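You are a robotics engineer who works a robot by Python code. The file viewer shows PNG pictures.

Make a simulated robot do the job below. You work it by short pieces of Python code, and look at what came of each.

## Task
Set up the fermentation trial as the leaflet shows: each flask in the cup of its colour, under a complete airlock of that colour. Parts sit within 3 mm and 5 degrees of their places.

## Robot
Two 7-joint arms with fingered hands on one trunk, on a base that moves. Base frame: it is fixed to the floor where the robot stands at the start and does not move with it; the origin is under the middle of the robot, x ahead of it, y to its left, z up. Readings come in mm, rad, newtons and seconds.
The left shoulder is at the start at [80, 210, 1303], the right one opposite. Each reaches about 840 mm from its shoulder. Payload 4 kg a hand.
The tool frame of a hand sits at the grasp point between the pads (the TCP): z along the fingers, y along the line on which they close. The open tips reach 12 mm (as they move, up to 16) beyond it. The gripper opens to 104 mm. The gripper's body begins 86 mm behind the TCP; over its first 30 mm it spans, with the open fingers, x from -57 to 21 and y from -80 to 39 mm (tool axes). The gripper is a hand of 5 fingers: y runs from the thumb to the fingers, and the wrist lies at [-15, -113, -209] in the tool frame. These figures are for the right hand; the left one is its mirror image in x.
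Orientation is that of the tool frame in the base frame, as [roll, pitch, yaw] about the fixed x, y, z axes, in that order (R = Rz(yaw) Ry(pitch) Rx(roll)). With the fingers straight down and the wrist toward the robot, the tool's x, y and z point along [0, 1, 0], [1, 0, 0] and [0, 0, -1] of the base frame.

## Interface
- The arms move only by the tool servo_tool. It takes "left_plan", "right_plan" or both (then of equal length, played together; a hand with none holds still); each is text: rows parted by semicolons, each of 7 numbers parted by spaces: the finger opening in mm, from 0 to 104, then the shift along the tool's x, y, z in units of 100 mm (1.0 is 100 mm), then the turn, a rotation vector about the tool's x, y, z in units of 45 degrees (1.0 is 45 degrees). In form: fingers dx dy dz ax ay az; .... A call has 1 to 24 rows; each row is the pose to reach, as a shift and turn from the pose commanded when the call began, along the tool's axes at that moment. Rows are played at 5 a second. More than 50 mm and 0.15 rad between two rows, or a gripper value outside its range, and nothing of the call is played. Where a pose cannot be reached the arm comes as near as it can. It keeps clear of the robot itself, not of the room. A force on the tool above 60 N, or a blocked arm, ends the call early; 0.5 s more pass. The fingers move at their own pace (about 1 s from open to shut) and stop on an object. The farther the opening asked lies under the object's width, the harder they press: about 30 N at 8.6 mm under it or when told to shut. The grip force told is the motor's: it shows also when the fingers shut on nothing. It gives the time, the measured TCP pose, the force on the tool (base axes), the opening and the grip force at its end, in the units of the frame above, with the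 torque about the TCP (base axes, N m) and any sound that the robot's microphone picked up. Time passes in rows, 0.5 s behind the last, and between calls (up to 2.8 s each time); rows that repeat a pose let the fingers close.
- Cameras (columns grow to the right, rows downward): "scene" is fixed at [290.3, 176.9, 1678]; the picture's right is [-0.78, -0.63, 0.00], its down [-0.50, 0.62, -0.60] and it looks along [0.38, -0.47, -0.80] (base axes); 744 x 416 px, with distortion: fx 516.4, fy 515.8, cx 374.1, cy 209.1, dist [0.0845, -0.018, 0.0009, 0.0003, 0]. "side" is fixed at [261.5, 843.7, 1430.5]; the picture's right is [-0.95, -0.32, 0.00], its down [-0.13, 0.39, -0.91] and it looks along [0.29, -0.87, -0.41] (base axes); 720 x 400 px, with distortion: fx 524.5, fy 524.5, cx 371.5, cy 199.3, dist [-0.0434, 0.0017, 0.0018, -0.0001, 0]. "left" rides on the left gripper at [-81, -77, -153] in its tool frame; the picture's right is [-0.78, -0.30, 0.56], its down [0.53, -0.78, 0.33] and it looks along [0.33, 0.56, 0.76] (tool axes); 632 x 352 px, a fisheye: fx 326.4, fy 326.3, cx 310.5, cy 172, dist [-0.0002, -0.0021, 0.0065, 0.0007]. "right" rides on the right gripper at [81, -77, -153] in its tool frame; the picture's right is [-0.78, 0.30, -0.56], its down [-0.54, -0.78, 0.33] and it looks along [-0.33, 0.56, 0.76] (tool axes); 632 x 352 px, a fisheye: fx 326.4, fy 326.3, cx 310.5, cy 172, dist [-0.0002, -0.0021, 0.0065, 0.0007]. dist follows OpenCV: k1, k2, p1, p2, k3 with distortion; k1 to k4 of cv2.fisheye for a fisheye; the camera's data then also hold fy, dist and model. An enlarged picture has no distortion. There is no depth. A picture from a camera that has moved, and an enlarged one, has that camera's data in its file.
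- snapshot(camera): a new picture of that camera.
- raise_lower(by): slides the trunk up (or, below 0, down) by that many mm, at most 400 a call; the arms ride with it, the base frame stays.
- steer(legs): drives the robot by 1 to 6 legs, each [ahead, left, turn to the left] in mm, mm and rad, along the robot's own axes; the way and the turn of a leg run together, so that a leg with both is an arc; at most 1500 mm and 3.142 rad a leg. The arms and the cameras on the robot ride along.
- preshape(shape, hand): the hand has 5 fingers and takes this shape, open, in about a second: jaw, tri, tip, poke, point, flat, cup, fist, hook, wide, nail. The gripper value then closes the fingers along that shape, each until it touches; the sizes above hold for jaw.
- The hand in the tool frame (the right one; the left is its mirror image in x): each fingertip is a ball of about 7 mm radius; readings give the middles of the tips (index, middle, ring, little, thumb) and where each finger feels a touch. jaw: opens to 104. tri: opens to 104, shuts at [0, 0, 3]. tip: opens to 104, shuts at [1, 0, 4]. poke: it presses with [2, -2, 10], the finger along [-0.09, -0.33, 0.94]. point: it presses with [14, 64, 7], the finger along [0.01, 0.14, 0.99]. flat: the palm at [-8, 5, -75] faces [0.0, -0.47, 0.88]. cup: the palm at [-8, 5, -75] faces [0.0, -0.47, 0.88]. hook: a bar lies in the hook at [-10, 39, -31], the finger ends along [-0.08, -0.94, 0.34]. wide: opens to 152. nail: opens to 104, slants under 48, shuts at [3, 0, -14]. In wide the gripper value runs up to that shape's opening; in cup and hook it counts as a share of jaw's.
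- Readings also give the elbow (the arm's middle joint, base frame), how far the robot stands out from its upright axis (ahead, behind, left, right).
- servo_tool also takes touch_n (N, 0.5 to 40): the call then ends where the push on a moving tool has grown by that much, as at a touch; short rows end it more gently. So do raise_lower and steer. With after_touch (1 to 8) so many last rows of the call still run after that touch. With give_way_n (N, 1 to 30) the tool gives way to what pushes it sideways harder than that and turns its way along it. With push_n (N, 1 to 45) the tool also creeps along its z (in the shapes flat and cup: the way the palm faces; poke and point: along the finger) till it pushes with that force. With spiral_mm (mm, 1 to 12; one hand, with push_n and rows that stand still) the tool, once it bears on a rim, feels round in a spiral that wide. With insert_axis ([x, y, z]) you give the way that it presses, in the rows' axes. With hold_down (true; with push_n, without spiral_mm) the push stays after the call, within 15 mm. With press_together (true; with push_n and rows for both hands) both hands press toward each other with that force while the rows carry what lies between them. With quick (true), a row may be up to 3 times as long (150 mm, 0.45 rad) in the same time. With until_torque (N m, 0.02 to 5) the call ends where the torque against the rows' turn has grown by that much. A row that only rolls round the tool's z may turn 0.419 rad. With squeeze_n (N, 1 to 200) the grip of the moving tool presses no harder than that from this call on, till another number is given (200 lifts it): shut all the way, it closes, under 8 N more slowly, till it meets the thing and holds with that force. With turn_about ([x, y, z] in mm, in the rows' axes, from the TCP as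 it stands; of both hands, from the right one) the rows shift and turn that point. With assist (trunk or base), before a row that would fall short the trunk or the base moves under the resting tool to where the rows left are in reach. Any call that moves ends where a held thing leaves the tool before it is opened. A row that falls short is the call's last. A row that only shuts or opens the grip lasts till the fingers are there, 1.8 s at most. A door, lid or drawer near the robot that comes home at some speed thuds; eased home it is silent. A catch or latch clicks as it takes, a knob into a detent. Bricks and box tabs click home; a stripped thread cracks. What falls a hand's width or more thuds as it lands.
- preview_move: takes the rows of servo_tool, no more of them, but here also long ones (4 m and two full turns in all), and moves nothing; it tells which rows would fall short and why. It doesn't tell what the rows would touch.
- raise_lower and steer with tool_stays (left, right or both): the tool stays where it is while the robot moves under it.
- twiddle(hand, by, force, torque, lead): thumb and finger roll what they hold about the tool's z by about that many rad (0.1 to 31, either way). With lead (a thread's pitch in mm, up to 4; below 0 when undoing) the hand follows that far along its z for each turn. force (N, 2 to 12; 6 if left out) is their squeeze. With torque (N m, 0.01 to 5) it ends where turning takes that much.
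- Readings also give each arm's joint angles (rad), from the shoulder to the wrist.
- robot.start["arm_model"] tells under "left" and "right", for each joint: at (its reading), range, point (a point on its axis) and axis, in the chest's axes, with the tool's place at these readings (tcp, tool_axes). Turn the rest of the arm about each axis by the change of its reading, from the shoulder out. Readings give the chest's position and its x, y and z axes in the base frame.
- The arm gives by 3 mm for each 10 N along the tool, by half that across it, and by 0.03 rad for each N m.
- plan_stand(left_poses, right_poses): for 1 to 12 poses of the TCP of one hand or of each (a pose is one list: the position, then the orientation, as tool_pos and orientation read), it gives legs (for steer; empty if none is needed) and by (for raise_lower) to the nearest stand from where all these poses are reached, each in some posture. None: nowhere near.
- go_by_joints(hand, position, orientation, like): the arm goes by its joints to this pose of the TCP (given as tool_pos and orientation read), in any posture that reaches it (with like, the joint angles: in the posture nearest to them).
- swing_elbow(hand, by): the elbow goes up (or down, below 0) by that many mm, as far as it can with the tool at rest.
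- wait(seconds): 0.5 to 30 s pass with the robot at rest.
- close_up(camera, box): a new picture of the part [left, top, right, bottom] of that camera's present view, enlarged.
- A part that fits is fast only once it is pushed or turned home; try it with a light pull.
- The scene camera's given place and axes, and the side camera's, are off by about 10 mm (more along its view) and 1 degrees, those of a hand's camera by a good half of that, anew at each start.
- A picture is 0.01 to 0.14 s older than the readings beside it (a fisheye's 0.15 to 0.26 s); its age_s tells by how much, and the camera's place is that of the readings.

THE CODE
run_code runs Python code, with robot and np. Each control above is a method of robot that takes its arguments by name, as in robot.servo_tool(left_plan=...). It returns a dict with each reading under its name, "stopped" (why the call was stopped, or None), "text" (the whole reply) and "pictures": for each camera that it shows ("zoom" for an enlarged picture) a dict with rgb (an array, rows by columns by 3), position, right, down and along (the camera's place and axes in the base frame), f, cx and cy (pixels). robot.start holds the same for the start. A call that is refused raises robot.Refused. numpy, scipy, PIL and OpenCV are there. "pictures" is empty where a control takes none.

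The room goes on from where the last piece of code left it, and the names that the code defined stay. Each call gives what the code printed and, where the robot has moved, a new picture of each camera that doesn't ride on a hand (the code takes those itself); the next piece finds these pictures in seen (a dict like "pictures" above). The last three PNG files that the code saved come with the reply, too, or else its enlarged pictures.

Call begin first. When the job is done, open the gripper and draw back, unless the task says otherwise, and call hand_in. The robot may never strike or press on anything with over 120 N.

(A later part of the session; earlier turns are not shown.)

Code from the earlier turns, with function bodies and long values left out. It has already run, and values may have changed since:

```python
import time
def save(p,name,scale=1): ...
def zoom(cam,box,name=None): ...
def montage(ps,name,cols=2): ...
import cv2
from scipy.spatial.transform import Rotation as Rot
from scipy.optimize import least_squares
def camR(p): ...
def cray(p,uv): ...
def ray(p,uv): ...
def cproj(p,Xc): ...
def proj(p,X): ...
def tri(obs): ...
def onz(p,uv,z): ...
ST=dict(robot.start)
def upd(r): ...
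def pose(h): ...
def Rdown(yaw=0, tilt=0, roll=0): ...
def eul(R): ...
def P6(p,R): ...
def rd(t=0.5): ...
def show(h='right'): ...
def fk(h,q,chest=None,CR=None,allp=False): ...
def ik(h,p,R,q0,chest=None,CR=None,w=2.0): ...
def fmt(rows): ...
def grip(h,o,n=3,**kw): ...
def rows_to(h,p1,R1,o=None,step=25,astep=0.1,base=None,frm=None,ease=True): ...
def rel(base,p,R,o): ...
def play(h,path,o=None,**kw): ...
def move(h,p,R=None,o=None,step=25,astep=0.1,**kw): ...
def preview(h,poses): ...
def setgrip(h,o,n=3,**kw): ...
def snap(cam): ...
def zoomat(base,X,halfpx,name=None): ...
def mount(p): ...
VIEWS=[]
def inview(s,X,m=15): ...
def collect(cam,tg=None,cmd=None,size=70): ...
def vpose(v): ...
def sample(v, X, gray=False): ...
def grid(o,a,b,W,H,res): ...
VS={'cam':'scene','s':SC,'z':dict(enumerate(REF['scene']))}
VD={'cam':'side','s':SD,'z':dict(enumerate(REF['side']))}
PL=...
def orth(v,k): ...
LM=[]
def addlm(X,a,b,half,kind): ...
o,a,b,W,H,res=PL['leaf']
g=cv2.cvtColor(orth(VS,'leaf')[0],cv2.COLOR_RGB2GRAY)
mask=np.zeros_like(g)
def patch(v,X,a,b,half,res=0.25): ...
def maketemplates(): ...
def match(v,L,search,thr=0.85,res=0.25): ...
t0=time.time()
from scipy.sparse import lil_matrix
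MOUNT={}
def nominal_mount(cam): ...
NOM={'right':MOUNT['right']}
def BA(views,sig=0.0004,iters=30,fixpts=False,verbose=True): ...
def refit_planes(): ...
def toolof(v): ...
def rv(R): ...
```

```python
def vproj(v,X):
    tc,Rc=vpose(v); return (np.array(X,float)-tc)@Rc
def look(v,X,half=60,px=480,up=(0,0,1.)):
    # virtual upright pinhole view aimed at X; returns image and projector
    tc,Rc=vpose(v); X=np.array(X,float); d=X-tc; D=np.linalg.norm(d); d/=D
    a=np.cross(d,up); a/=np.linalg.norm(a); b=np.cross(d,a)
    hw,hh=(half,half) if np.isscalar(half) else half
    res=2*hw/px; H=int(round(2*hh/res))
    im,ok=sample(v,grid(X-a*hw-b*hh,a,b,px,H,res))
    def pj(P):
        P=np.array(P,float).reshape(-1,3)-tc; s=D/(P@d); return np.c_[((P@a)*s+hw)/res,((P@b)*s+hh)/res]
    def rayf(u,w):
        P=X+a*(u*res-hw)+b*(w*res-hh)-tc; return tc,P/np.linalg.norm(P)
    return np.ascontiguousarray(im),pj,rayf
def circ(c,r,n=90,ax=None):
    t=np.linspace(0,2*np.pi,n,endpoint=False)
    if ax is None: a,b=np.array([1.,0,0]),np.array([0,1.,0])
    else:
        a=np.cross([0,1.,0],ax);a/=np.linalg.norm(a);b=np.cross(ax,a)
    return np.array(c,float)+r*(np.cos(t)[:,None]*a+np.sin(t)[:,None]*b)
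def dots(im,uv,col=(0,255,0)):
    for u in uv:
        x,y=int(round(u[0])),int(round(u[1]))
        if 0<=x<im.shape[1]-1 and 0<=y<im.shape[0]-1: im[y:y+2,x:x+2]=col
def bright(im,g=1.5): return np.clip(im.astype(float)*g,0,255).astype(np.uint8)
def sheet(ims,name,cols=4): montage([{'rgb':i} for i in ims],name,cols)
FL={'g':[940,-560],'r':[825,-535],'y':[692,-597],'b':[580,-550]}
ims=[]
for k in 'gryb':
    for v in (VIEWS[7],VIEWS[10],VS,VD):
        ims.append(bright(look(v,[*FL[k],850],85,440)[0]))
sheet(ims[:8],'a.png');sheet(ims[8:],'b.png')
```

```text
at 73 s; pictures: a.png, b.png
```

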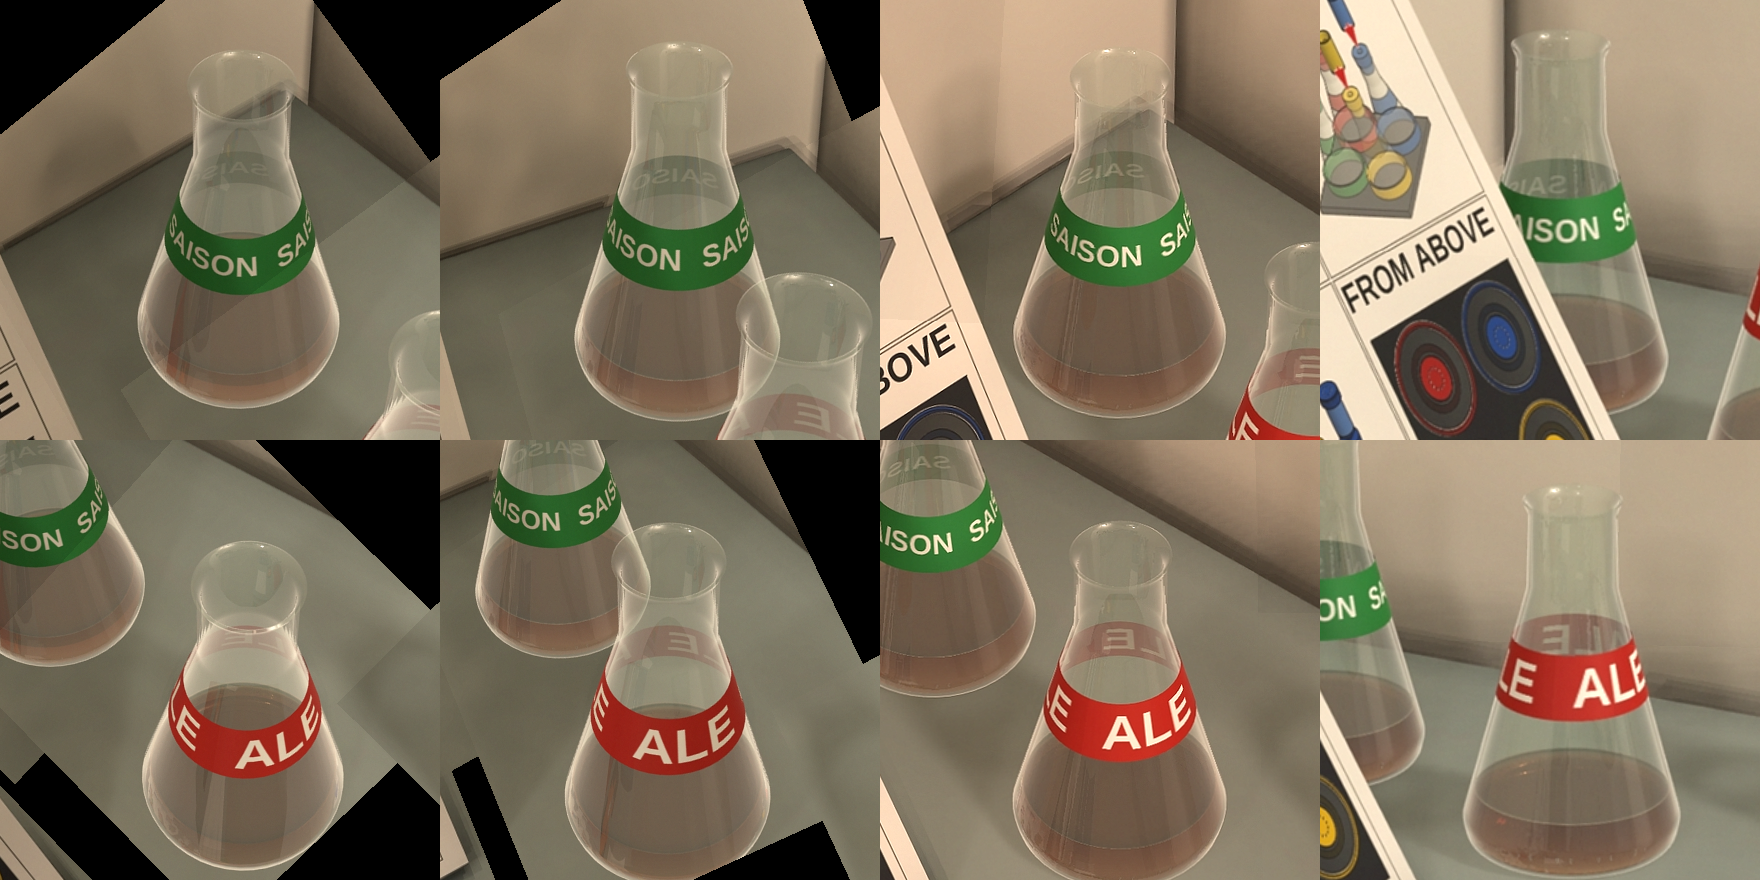

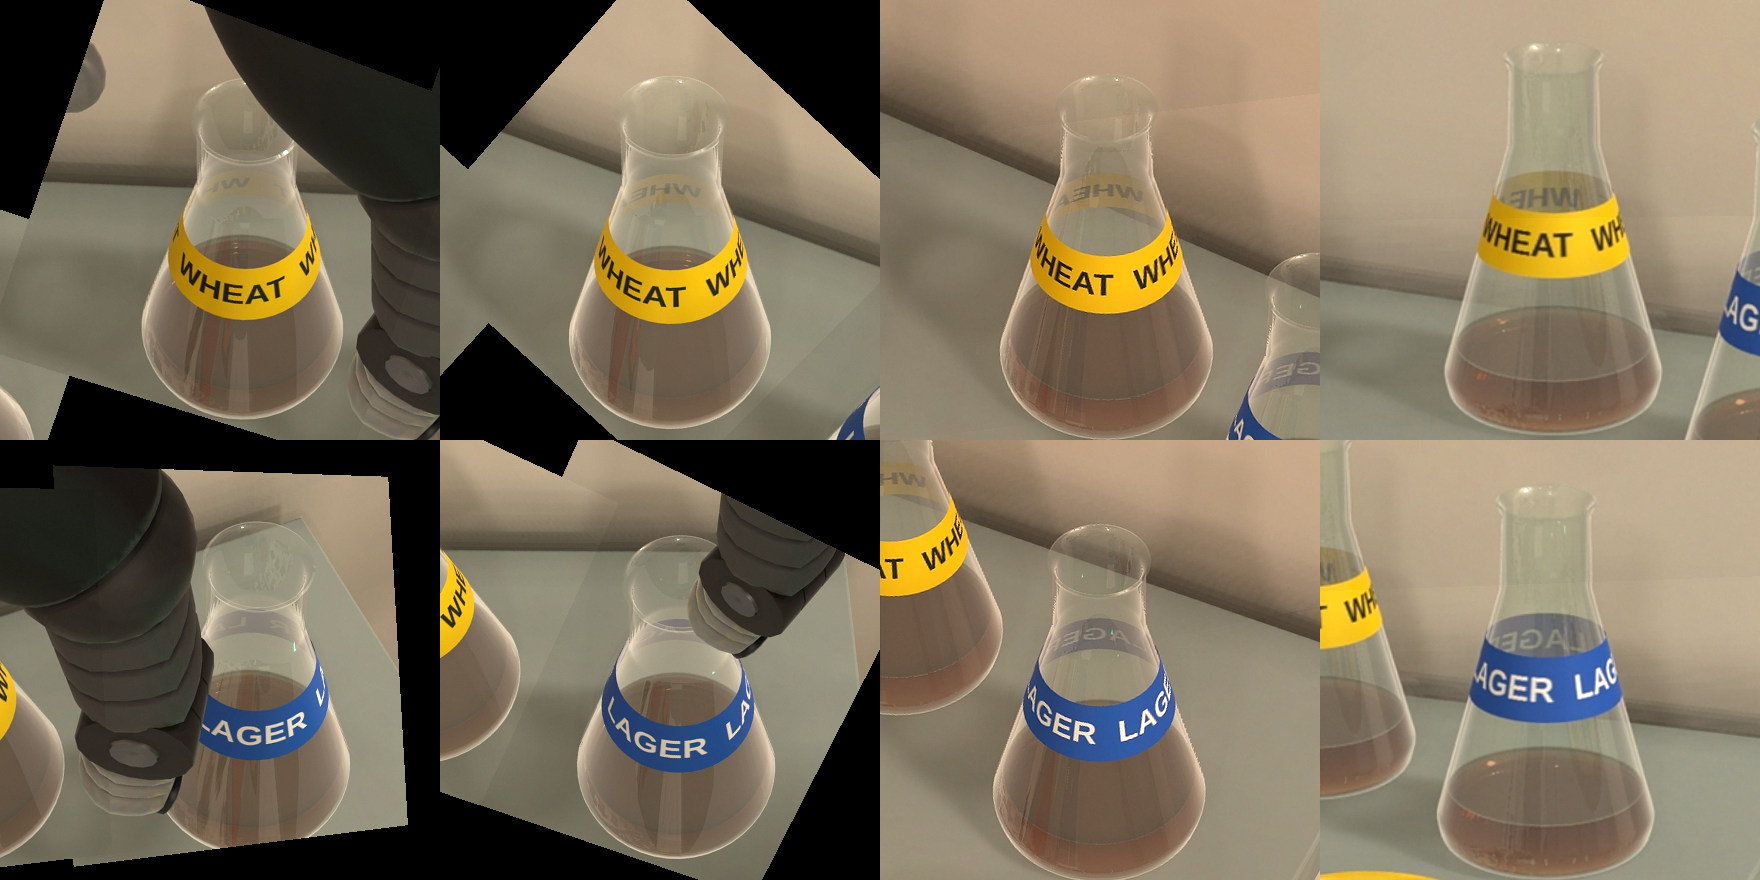

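```python
def trirays(rs):
    A=np.zeros((3,3));b=np.zeros(3)
    for o,d in rs:
        M=np.eye(3)-np.outer(d,d);A+=M;b+=M@o
    X=np.linalg.solve(A,b)
    return X,np.array([np.linalg.norm(np.cross(X-o,d)) for o,d in rs])
picks={'g':[(241,86),(240,70),(241,78),(241,45)],'r':[(249,147),(228,122),(240,114),(253,61)],'y':[None,(232,116),(227,107),(234,57)],'b':[(255,126),(238,143),(220,119),(226,62)]}
FT={}
for k in 'gryb':
    rs=[look(v,[*FL[k],850],85,440)[2](*uv) for v,uv in zip((VIEWS[7],VIEWS[10],VS,VD),picks[k]) if uv]
    FT[k],e=trirays(rs); print(k,FT[k],e)
def axbasis(ax):
    ax=np.array(ax,float); ax/=np.linalg.norm(ax); a=np.cross([0,1.,0],ax);a/=np.linalg.norm(a); return a,np.cross(ax,a),ax
def edgepts(v,c,r,span=2.0,ax=(0,0,1.),arc=None,n=120,mode='edge',minq=6):
    # radial search in the circle's plane; arc: (lo,hi) range of cos(angle to the camera's azimuth)
    a,b,ax=axbasis(ax); t=np.linspace(0,2*np.pi,n,endpoint=False); u=np.cos(t)[:,None]*a+np.sin(t)[:,None]*b
    tc,Rc=vpose(v); h=tc-c; h-=ax*(h@ax); h/=np.linalg.norm(h)+1e-9
    if arc is not None: u=u[(u@h>=arc[0])&(u@h<=arc[1])]
    st=0.1; s=np.arange(-span-0.8,span+0.81,st); tg=np.cross(ax,u)
    P=[sample(v,c+u[:,None,:]*(r+s)[None,:,None]+tg[:,None,:]*dt) for dt in(-0.4,0,0.4)]
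    im=np.mean([p[0].astype(np.float32) for p in P],0); ok=np.all([p[1] for p in P],0).all(1)
    from scipy.ndimage import gaussian_filter1d as gf
    if mode=='edge': g=np.linalg.norm(gf(im,2.5,axis=1,order=1),axis=2)*10
    else: g=-gf(im.mean(2),3.5,axis=1,order=2)*100
    g=g[:,8:-8]; j=g.argmax(1); q=g.max(1); good=ok&(q>minq)&(j>0)&(j<g.shape[1]-1)
    X=c+u*(r+s[8:-8][j])[:,None]; d=X[good]-tc
    return tc,d/np.linalg.norm(d,axis=1)[:,None]
def fitcirc(views,c,r,spans=(2,1,0.6),fix='',ax=(0,0,1.),verbose=True,**kw):
    x=np.r_[c,r].astype(float); free=[i for i,k in enumerate('xyzr') if k not in fix]; ax=np.array(ax,float)
    for sp in spans:
        E=[edgepts(v,x[:3],x[3],sp,ax,**kw) for v in views]; E=[e for e in E if len(e[1])>5]
        if not E: return None
        O=np.concatenate([np.repeat(e[0][None],len(e[1]),0) for e in E]); D=np.concatenate([e[1] for e in E])
        def f(y):
            xx=x.copy(); xx[free]=y; P=O+D*(((xx[:3]-O)@ax)/(D@ax))[:,None]-xx[:3]; n=np.linalg.norm(P,axis=1)
            tg=np.cross(ax,P/n[:,None]); w=np.abs(D@ax)/np.linalg.norm(np.cross(tg,D),axis=1)
            return (n-xx[3])*w
        s=least_squares(f,x[free],loss='cauchy',f_scale=0.12*max(sp,0.8)); x[free]=s.x
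    if verbose: print('  fit',np.round(x,2).tolist(),'views',len(E),'n',len(D),'inl',round(float((np.abs(s.fun)<0.2).mean()),2))
    return x
ALL=VIEWS+[VS,VD]
CUP={}
for k,c in {'r':[720,-276],'b':[712,-385],'g':[610,-269],'y':[602,-377]}.items():
    print(k); CUP[k]=fitcirc(VIEWS,[*c,814],52,spans=(4,2,1,0.5),arc=(-1,0.0))
ims=[]
for v in (VIEWS[0],VIEWS[11],VIEWS[10],VD):
    im,pj,_=look(v,[602,-377,805],65,600); im=bright(im); dots(im,pj(circ(CUP['y'][:3],CUP['y'][3],60))); ims.append(im)
sheet(ims,'a.png',2)
```

```text
g [ 932.8 -563.6  920.9] [0.3 0.2 0.1 0.1]
r [ 807.  -523.5  921.1] [0.1 0.2 0.5 0.2]
y [ 682.9 -584.9  921.3] [0.2 0.2 0.1]
b [ 574.6 -535.2  920.1] [0.2 0.8 0.6 0.5]
r
  fit [720.22, -276.82, 815.52, 48.85] views 8 n 470 inl 0.99
b
  fit [711.38, -380.6, 815.64, 49.93] views 8 n 261 inl 0.77
g
  fit [610.61, -268.77, 815.16, 48.9] views 7 n 233 inl 1.0
y
  fit [601.65, -373.03, 813.75, 50.52] views 8 n 188 inl 0.7
at 73 s; pictures: a.png
```

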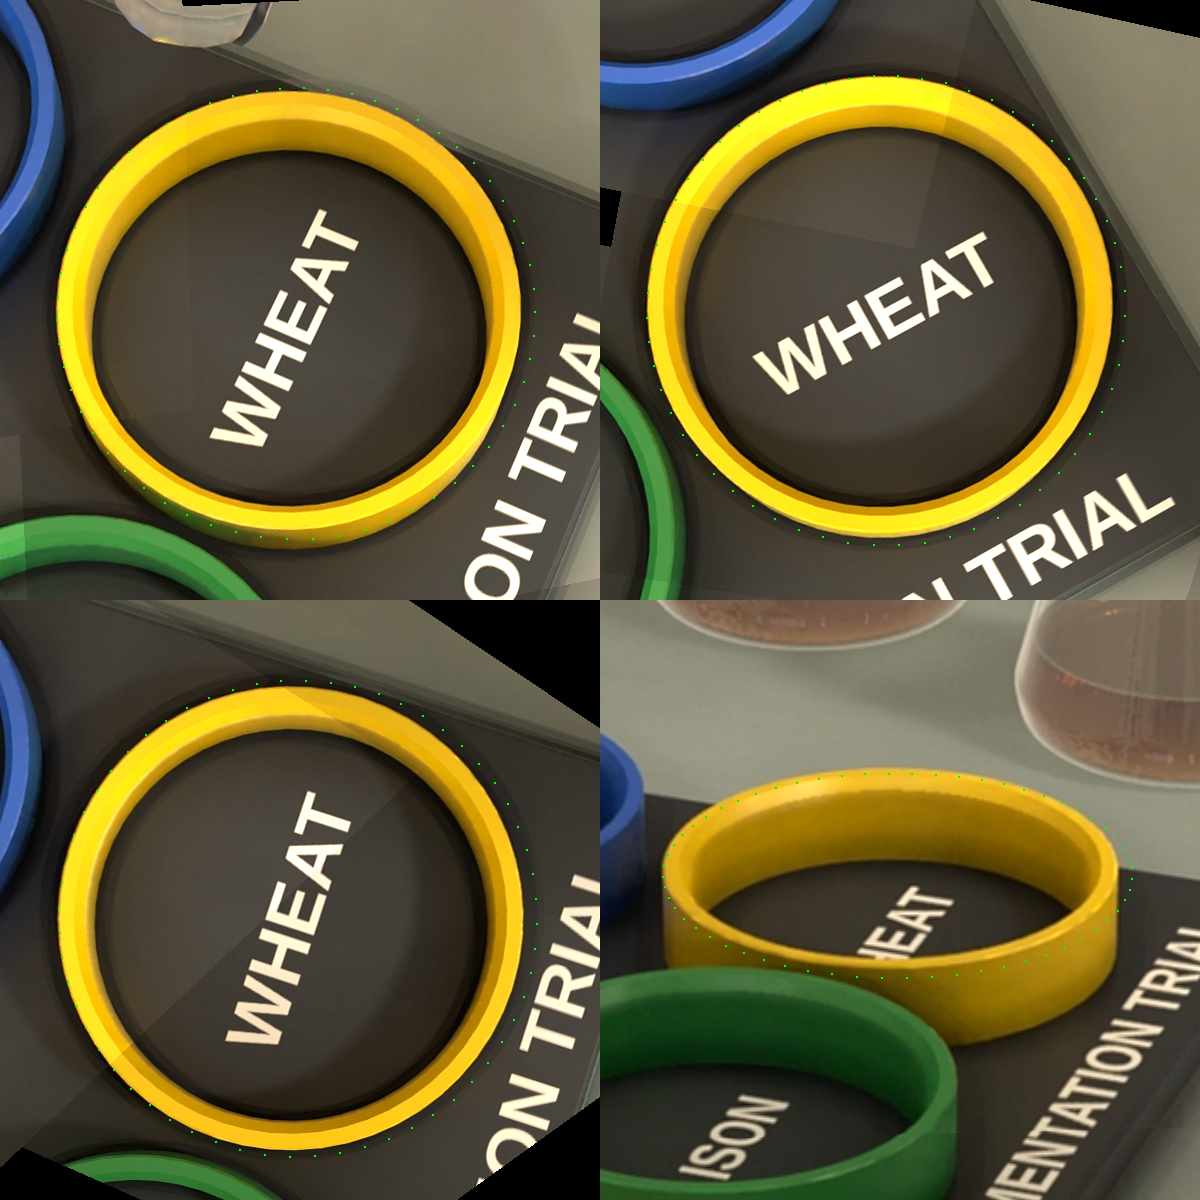

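```python
for k,c in {'r':[720.2,-276.8],'b':[712.5,-380.5],'g':[610.6,-268.8],'y':[603,-372.5]}.items():
    print(k); CUP[k]=fitcirc(VIEWS,[*c,815.4],48.9,spans=(2,1,0.5),arc=(-1,0.0),fix='zr')
    CUP[k]=fitcirc(VIEWS,CUP[k][:3],48.9,spans=(0.5,),arc=(-1,0.0))
    fitcirc(VIEWS,[*CUP[k][:2],795.9],43,spans=(2,1,0.5),arc=(-1,-0.3),fix='z')
FV=VIEWS[5:12]+[VS,VD]
for k in 'gryb':
    print(k); fitcirc(FV,FT[k],19,spans=(1.5,1,0.5),mode='ridge',minq=3)
ims=[]
for k,v in (('y',VD),('r',VD),('r',VIEWS[10])):
    im,pj,_=look(v,[*FT[k][:2],852],(55,85),600); im=bright(im)
    for z,r_ in((921,19),(915,17),(885,17),(795,42.5),(785,39)): dots(im,pj(circ([*FT[k][:2],z],r_,40)))
    ims.append(im)
sheet(ims,'a.png',3)
```

```text
r
  fit [720.23, -276.82, 815.4, 48.9] views 8 n 470 inl 0.98
  fit [720.23, -276.82, 815.47, 48.87] views 8 n 470 inl 0.98
  fit [720.21, -276.84, 795.9, 43.6] views 8 n 384 inl 0.99
b
  fit [712.65, -380.55, 815.4, 48.9] views 8 n 375 inl 0.95
  fit [712.62, -380.54, 815.64, 48.83] views 8 n 375 inl 0.97
  fit [712.7, -380.57, 795.9, 43.58] views 8 n 306 inl 0.98
g
  fit [610.56, -268.8, 815.4, 48.9] views 7 n 233 inl 1.0
  fit [610.63, -268.77, 815.23, 48.88] views 7 n 233 inl 1.0
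  fit [610.66, -268.78, 795.9, 43.6] views 6 n 162 inl 1.0
y
  fit [603.01, -372.51, 815.4, 48.9] views 8 n 283 inl 1.0
  fit [603.01, -372.51, 815.35, 48.91] views 8 n 283 inl 1.0
  fit [603.05, -372.51, 795.9, 43.52] views 5 n 222 inl 1.0
g
  fit [933.09, -563.69, 920.94, 18.98] views 9 n 607 inl 0.79
r
  fit [807.23, -523.74, 921.5, 18.56] views 8 n 517 inl 0.73
y
  fit [683.12, -585.01, 921.27, 18.65] views 7 n 398 inl 0.77
b
  fit [574.03, -534.33, 920.73, 18.96] views 5 n 312 inl 0.77
at 73 s; pictures: a.png
```

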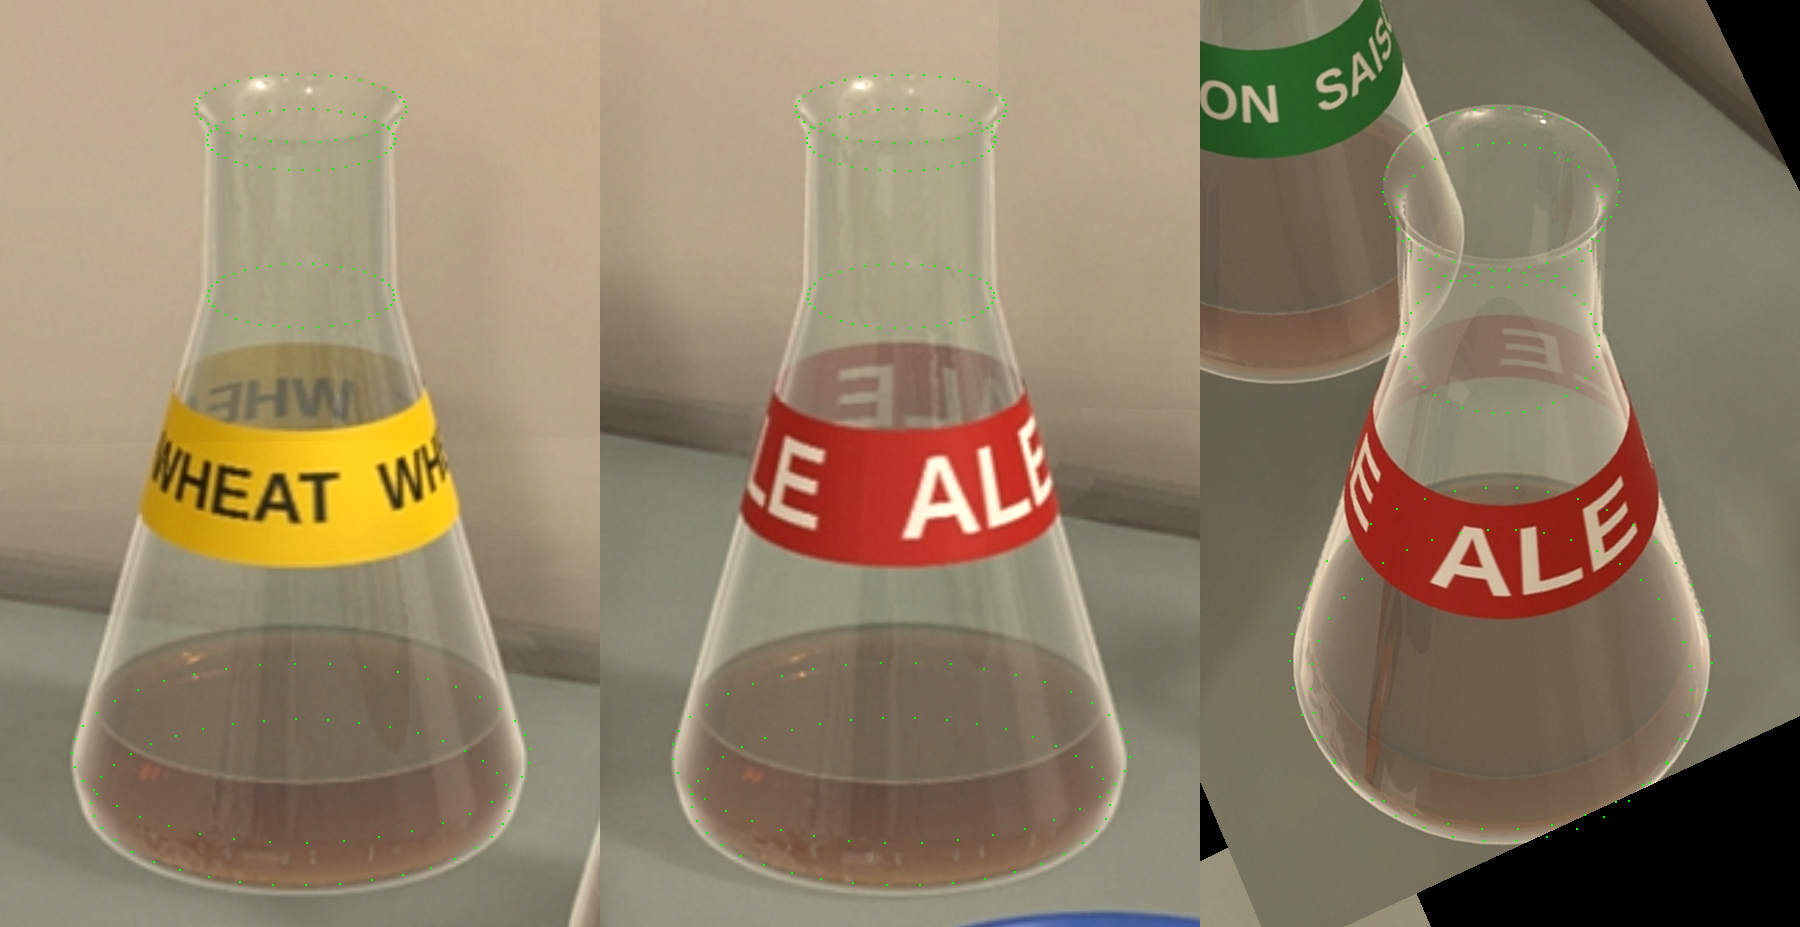

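```python
BV=VIEWS[:5]+[VIEWS[11],VS]
CAP={};BUNG={};FLO={};BODY={}
for k,c in {'y':[649.7,-21.7],'b':[662.9,-93.9],'g':[591.5,-64.6],'r':[583.6,-164.1]}.items():
    print('cap',k); CAP[k]=fitcirc(BV,[*c,801],20,spans=(2,1,0.5),arc=(-1,0.0))
g0={'g':(310,347),'r':(328,255),'y':(346,271),'b':(350.5,305)}
def vray(v,uv):
    tc,Rc=vpose(v); return tc,Rc@cray(v['s'],uv)[0]
for k,(a_,b_) in {'g':((310,347),(354,288)),'r':((328,255),(340,248)),'y':((346,271),(358,253)),'b':((350.5,305),(374,267))}.items():
    X,e=trirays([vray(VS,a_),vray(VD,b_)]); print('bung',k,X,e); BUNG[k]=fitcirc(BV,X,20,spans=(4,2,1,0.5),arc=(-1,0.0))
for k,(a_,b_) in {0:((511,586),(590,541)),1:((553,550),(612,519)),2:((592,516),(633,500)),3:((629,482),(653,481))}.items():
    X,e=trirays([vray(VS,np.array(a_)/2),vray(VD,np.array(b_)/2)]); print('float',k,X,e); FLO[k]=fitcirc(BV,X,11,spans=(3,2,1,0.5),arc=(-1,0.0))
for k,(a_,b_) in {'g':((455,524),(537,495)),'r':((498,489),(561,475)),'y':((539,455),(584,457)),'b':((578,423),(605,439))}.items():
    X,e=trirays([vray(VS,np.array(a_)/2),vray(VD,np.array(b_)/2)]); print('body',k,X,e); BODY[k]=fitcirc(BV+VIEWS[5:7],X,18,spans=(3,2,1,0.5),arc=(-1,0.0))
ims=[]
for c in (BUNG['y'],FLO[0],BODY['g'],CAP['b']):
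  for v in (VD,VIEWS[1]):
    im,pj,_=look(v,c[:3]-[0,0,20 if c[2]>810 else 5],48,450); im=bright(im); dots(im,pj(circ(c[:3],c[3],40))); ims.append(im)
sheet(ims,'a.png',4)
```

```text
cap y
  fit [650.07, -21.79, 800.48, 19.74] views 6 n 325 inl 1.0
cap b
  fit [662.66, -93.83, 800.58, 19.76] views 7 n 378 inl 0.98
cap g
  fit [590.94, -64.13, 800.43, 19.77] views 6 n 302 inl 1.0
cap r
  fit [583.71, -163.81, 800.6, 19.75] views 6 n 318 inl 0.98
bung g [586.  -12.  824.9] [1.3 1.3]
  fit [586.08, -12.3, 821.82, 19.41] views 5 n 261 inl 1.0
bung r [ 681.8 -170.   820.1] [0.2 0.2]
  fit [681.4, -168.42, 821.86, 19.43] views 7 n 390 inl 0.99
bung y [ 633.6 -165.2  817.5] [0.8 0.8]
  fit [632.38, -163.94, 821.84, 19.45] views 7 n 372 inl 1.0
bung b [ 579.7 -116.3  818.3] [1.5 1.5]
  fit [579.47, -113.59, 821.8, 19.43] views 6 n 360 inl 1.0
float 0 [728.7 -25.6 831.8] [0.4 0.4]
  fit [729.05, -24.04, 832.55, 10.46] views 7 n 420 inl 1.0
float 1 [724.7 -74.6 832.7] [1.1 1.1]
  fit [725.44, -73.87, 832.5, 10.49] views 7 n 372 inl 1.0
float 2 [ 721.  -123.4  832. ] [0.9 0.9]
  fit [721.86, -123.69, 832.54, 10.48] views 7 n 389 inl 1.0
float 3 [ 717.5 -172.8  832.9] [0.3 0.3]
  fit [718.31, -173.56, 832.41, 10.51] views 6 n 360 inl 1.0
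body g [790.2 -27.9 876.2] [1.1 1.1]
  fit [794.03, -28.76, 874.05, 16.37] views 6 n 269 inl 0.92
body r [786.2 -76.5 877.1] [1.3 1.3]
  fit [790.14, -78.51, 874.23, 16.43] views 7 n 307 inl 0.93
body y [ 782.7 -126.   876.9] [0.8 0.8]
  fit [786.63, -128.34, 874.26, 16.42] views 8 n 459 inl 0.94
body b [ 778.4 -174.3  878.7] [1. 1.]
  fit [780.52, -176.93, 877.15, 16.91] views 7 n 114 inl 0.69
at 73 s; pictures: a.png
```

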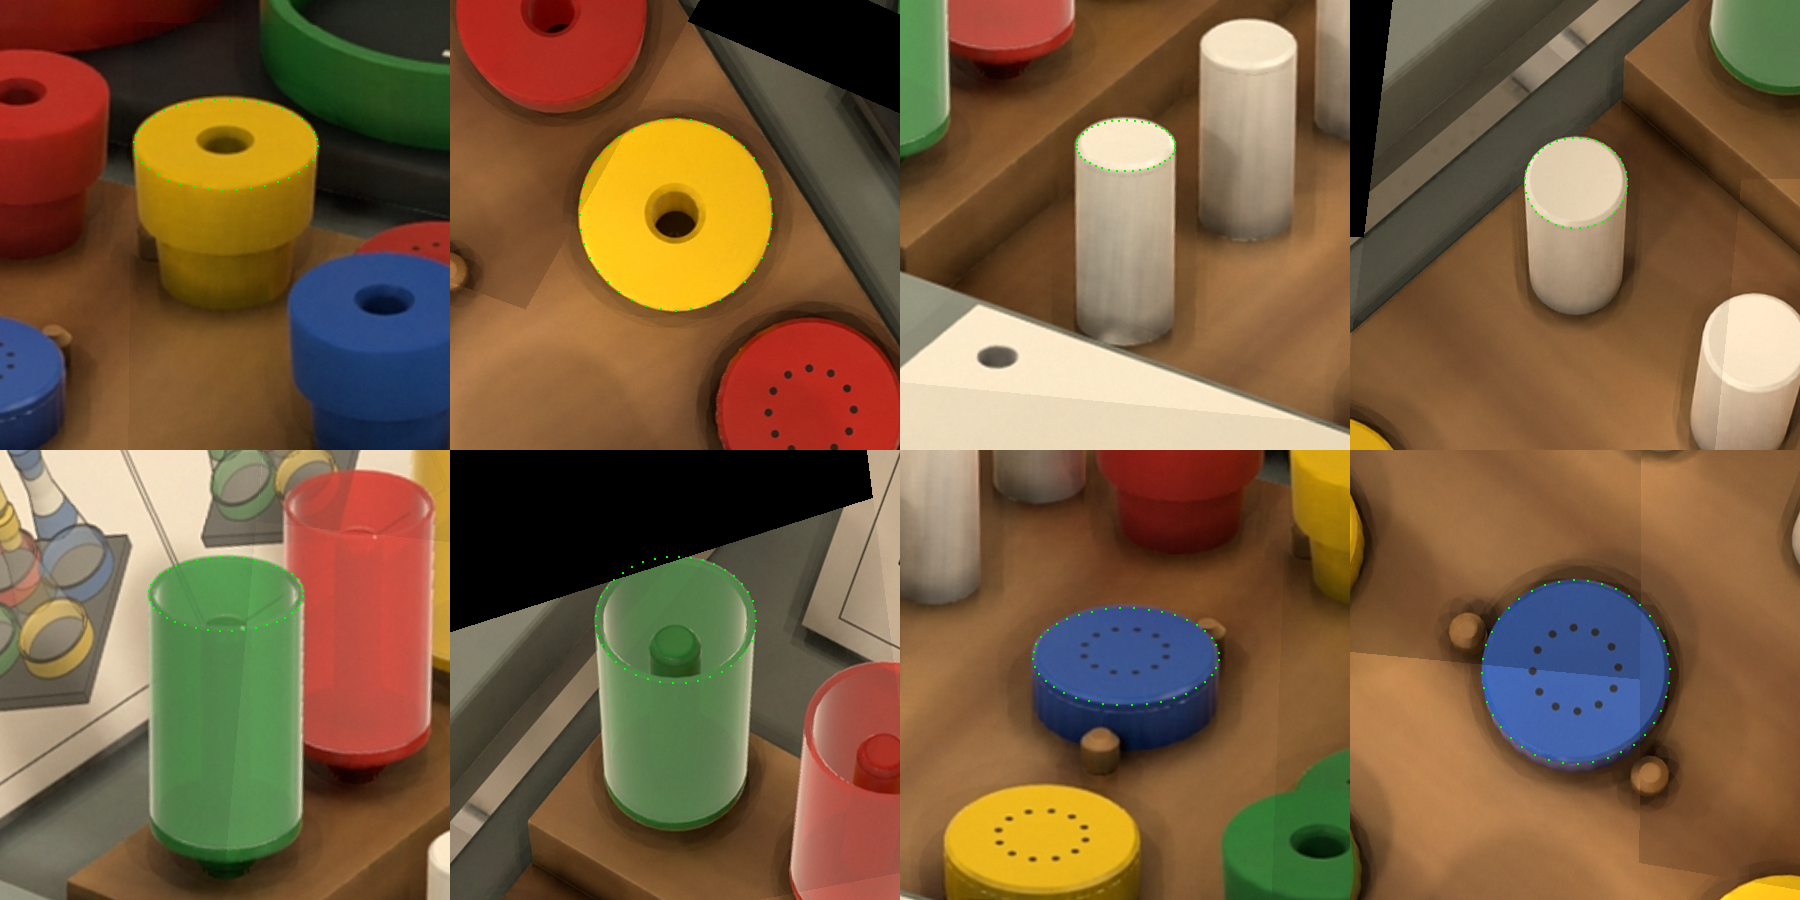

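```python
BODY['b']=fitcirc(BV+VIEWS[5:7],[783.0,-178.2,874.2],16.4,spans=(1,0.5),arc=(-1,0.0))
for k in 'gryb':
    print(k); 
    a=fitcirc(FV,[*FT[k][:2],866],23.5,spans=(2,1,0.5),arc=(0.2,1)); b=fitcirc(FV,[*FT[k][:2],843],29.5,spans=(2,1,0.5),arc=(0.2,1))
setgrip('right',62)
move('right',[650,-500,1020],Rdown(-10)); 
move('right',[683,-585,965],Rdown(-10)); show(); print(ST['stands out'])
s=snap('right'); save(s,'a.png',1.5)
zoom('side',[330,110,450,210],'b.png')
```

```text
fit [783.11, -178.16, 874.32, 16.41] views 7 n 354 inl 0.86
g
  fit [933.21, -563.84, 867.1, 22.92] views 8 n 375 inl 0.99
  fit [933.15, -563.8, 843.2, 29.31] views 8 n 357 inl 0.99
r
  fit [807.35, -524.01, 867.13, 22.89] views 9 n 378 inl 0.99
  fit [807.33, -523.99, 843.21, 29.28] views 9 n 427 inl 0.99
y
  fit [683.21, -585.24, 867.08, 22.86] views 7 n 324 inl 0.99
  fit [683.15, -585.09, 843.19, 29.21] views 7 n 317 inl 0.98
b
  fit [574.29, -534.39, 867.05, 22.87] views 4 n 198 inl 0.97
  fit [574.28, -534.38, 843.13, 29.29] views 4 n 197 inl 0.99
right t 78.0 p [ 683.9 -585.5  964.7] z [  -0.5   -0.  -100. ] yaw -10.4 F [0.0, -0.8, -0.1] T [0.0, -0.01, -0.01] open 60.9 grip 0.1 elbow [387.4, -412.8, 1002.4] stop None
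[491.0, 270.0, 349.0, 454.0]
at 78 s; pictures: scene, side, a.png, b.png
```

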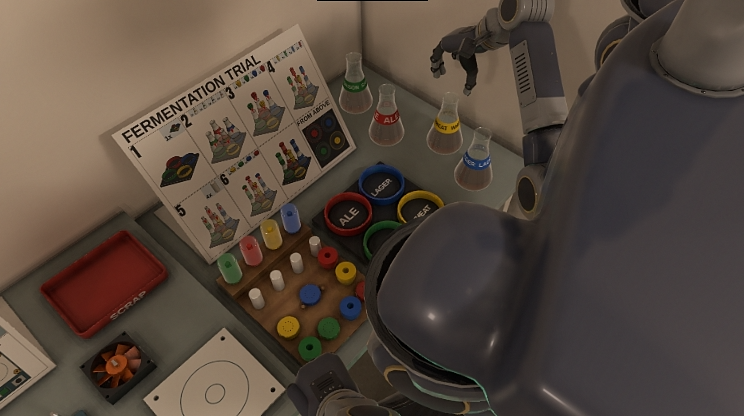

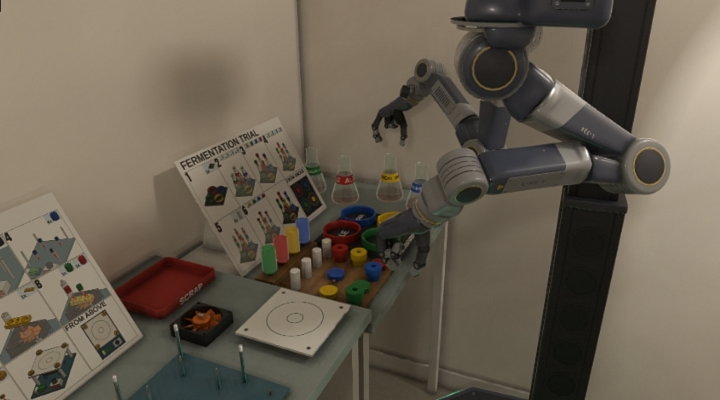

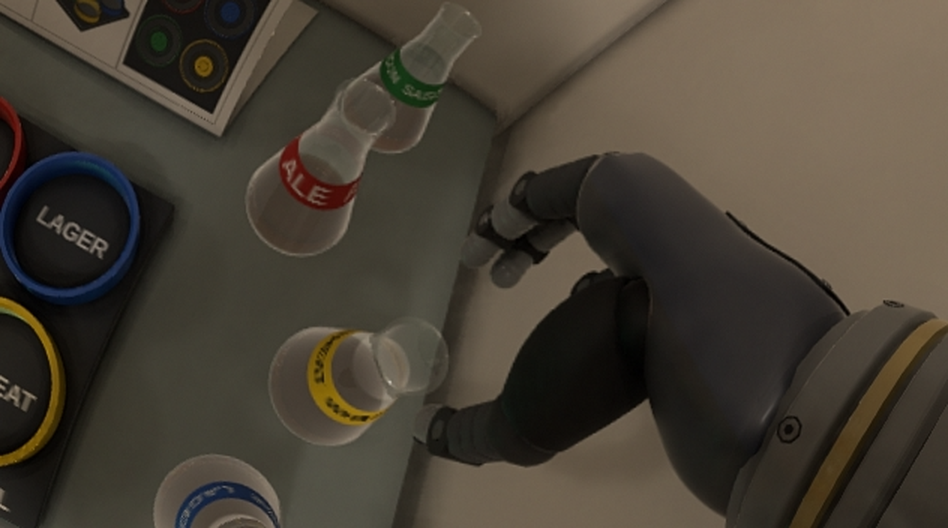

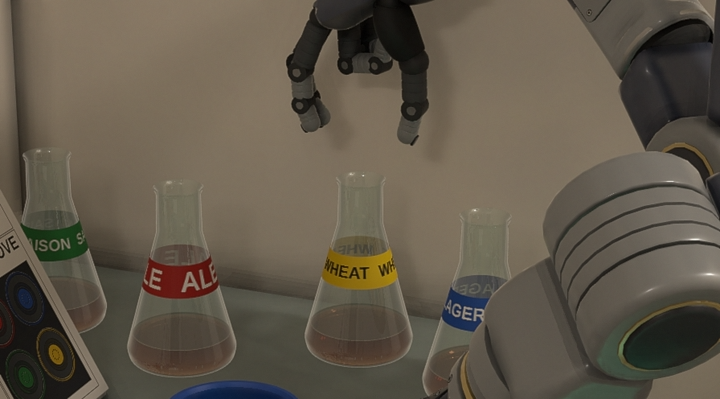

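```python
FXY={'g':np.array([933.18,-563.8]),'r':np.array([807.34,-524.0]),'y':np.array([683.2,-585.15]),'b':np.array([574.28,-534.38])}
print(preview('left',[([420,70,720],Rdown(-20))]))
move('left',[420,70,720],Rdown(-20)); show('left'); print(ST['chest position'])
def settle(h,p,R,tol=0.7,n=3,**kw):
    for i in range(n):
        pp,RR=pose(h)
        if np.linalg.norm(pp-p)<tol and np.linalg.norm(rv(RR.T@R))<0.005: break
        r=play(h,[(np.array(p,float),R)]*2,**kw)
        if r['stopped']: return r
def tcp_for(c,R,off=(0,0.9,0)): return np.array(c,float)-R@np.array(off,float)
R=Rdown(-10); p=tcp_for([*FXY['y'],905],R)
settle('right',p+[0,0,55],R); move('right',p,R,step=12,touch_n=6); settle('right',p,R); show()
s=snap('right'); save(s,'a.png',1.5); zoom('side',[330,130,450,210],'b.png')
```

```text
every row is in reach
left fingertips at the last pose, as now bent (base frame): [[437.0, 55.0, 717.0], [443.0, 71.0, 718.0], [421.0, 97.0, 776.0], [424.0, 107.0, 782.0], [399.0, 78.0, 719.0]]
left t 80.7 p [418.3  71.6 720.1] z [   0.1   -0.  -100. ] yaw -19.9 F [0.2, -0.8, -0.5] T [-0.01, -0.01, -0.01] open 30.5 grip 0.2 elbow [131.4, -35.0, 1101.7] stop None
[265.8, -192.9, 1301.3]
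right t 86.8 p [ 682.6 -583.5  905.3] z [   0.6    0.4 -100. ] yaw -10.0 F [0.1, 0.3, -0.5] T [0.0, 0.0, -0.02] open 60.9 grip 0.1 elbow [348.1, -401.6, 1002.7] stop None
at 87 s; pictures: scene, side, a.png, b.png
```

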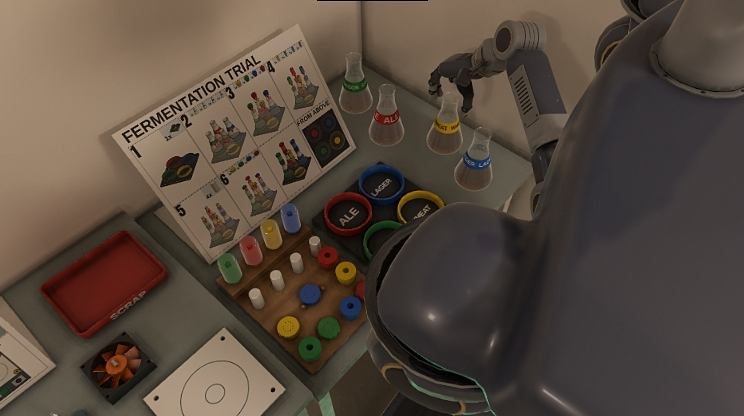

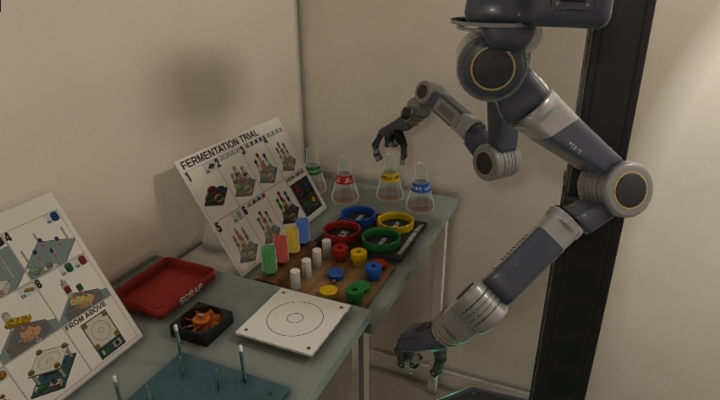

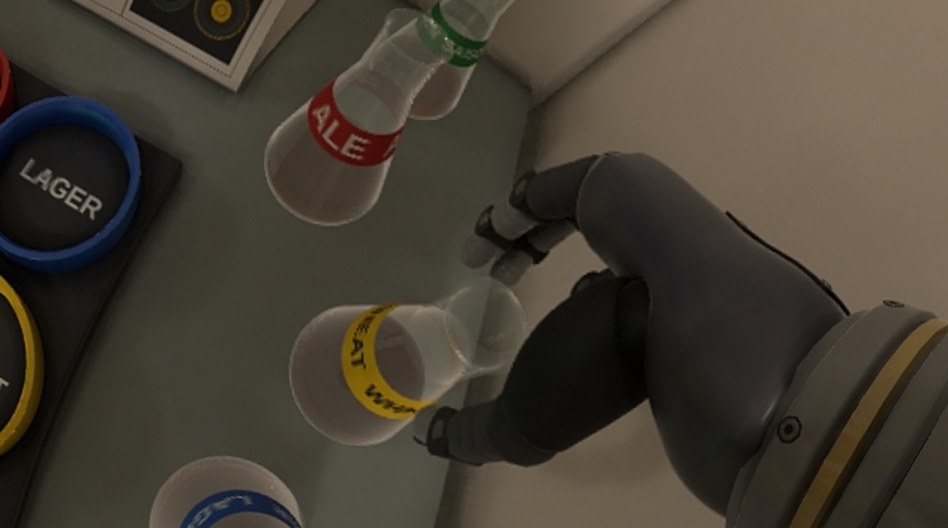

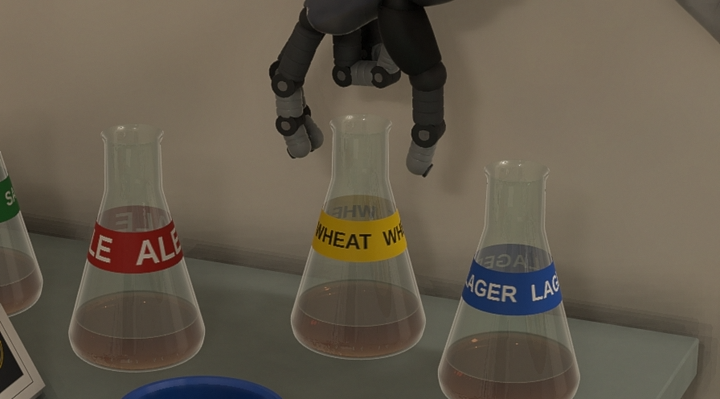

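```python
setgrip('right',42,3)
r=setgrip('right',0,6,squeeze_n=15); print(r['text'][r['text'].find('right_tool_pos'):r['text'].find('trunk')])
p,R=pose('right')
move('right',p+[0,0,25],R,step=6); r=rd(1); show(); print(r['right_mean force'],r['right_fingertips'])
s=snap('right'); save(s,'a.png',1.5); zoom('side',[330,130,450,210],'b.png')
```

```text
right_tool_pos: [682.6, -583.4, 904.9]
right_orientation: [3.136, -0.005, 1.396]
right_contact_force: [-0.2, -0.1, -0.2]
right_mean force: [-0.24, -0.01, -0.03]
right_wrist_torque: [0.0, -0.01, -0.03]
right_opening: 30.1
right_gripper_force: 14.1
right_shape: tri
right_fingertips: [[9.2, 21.9, 4.4], [-8.5, 21.7, 4.5], [-25.4, -6.2, -63.8], [-35.4, -6.9, -70.2], [1.3, -22.1, 3.1]]
right_touch: [[5.5, 17.5, 3.4], [-6.5, 16.8, 3.6], -, -, [0.1, -16.2, 2.9]]
right_joint angles: [0.302, 0.093, 0.377, 1.806, 0.286, -1.323, -0.51]
right_elbow: [348.1, -401.6, 1002.7]
right joints allow a turn about the tool's z of: [3.84, -3.316]

right t 93.0 p [ 681.  -585.5  929.3] z [   0.4    0.4 -100. ] yaw -10.0 F [0.8, 0.3, -2.2] T [0.02, 0.02, -0.02] open 29.1 grip 15.4 elbow [365.2, -404.2, 1002.2] stop None
[0.03, -0.15, -2.08] [[9.2, 21.9, 4.4], [-8.5, 21.7, 4.5], [-25.7, -3.8, -66.6], [-37.4, -6.3, -70.7], [1.7, -21.1, 3.0]]
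at 93 s; pictures: scene, side, a.png, b.png
```

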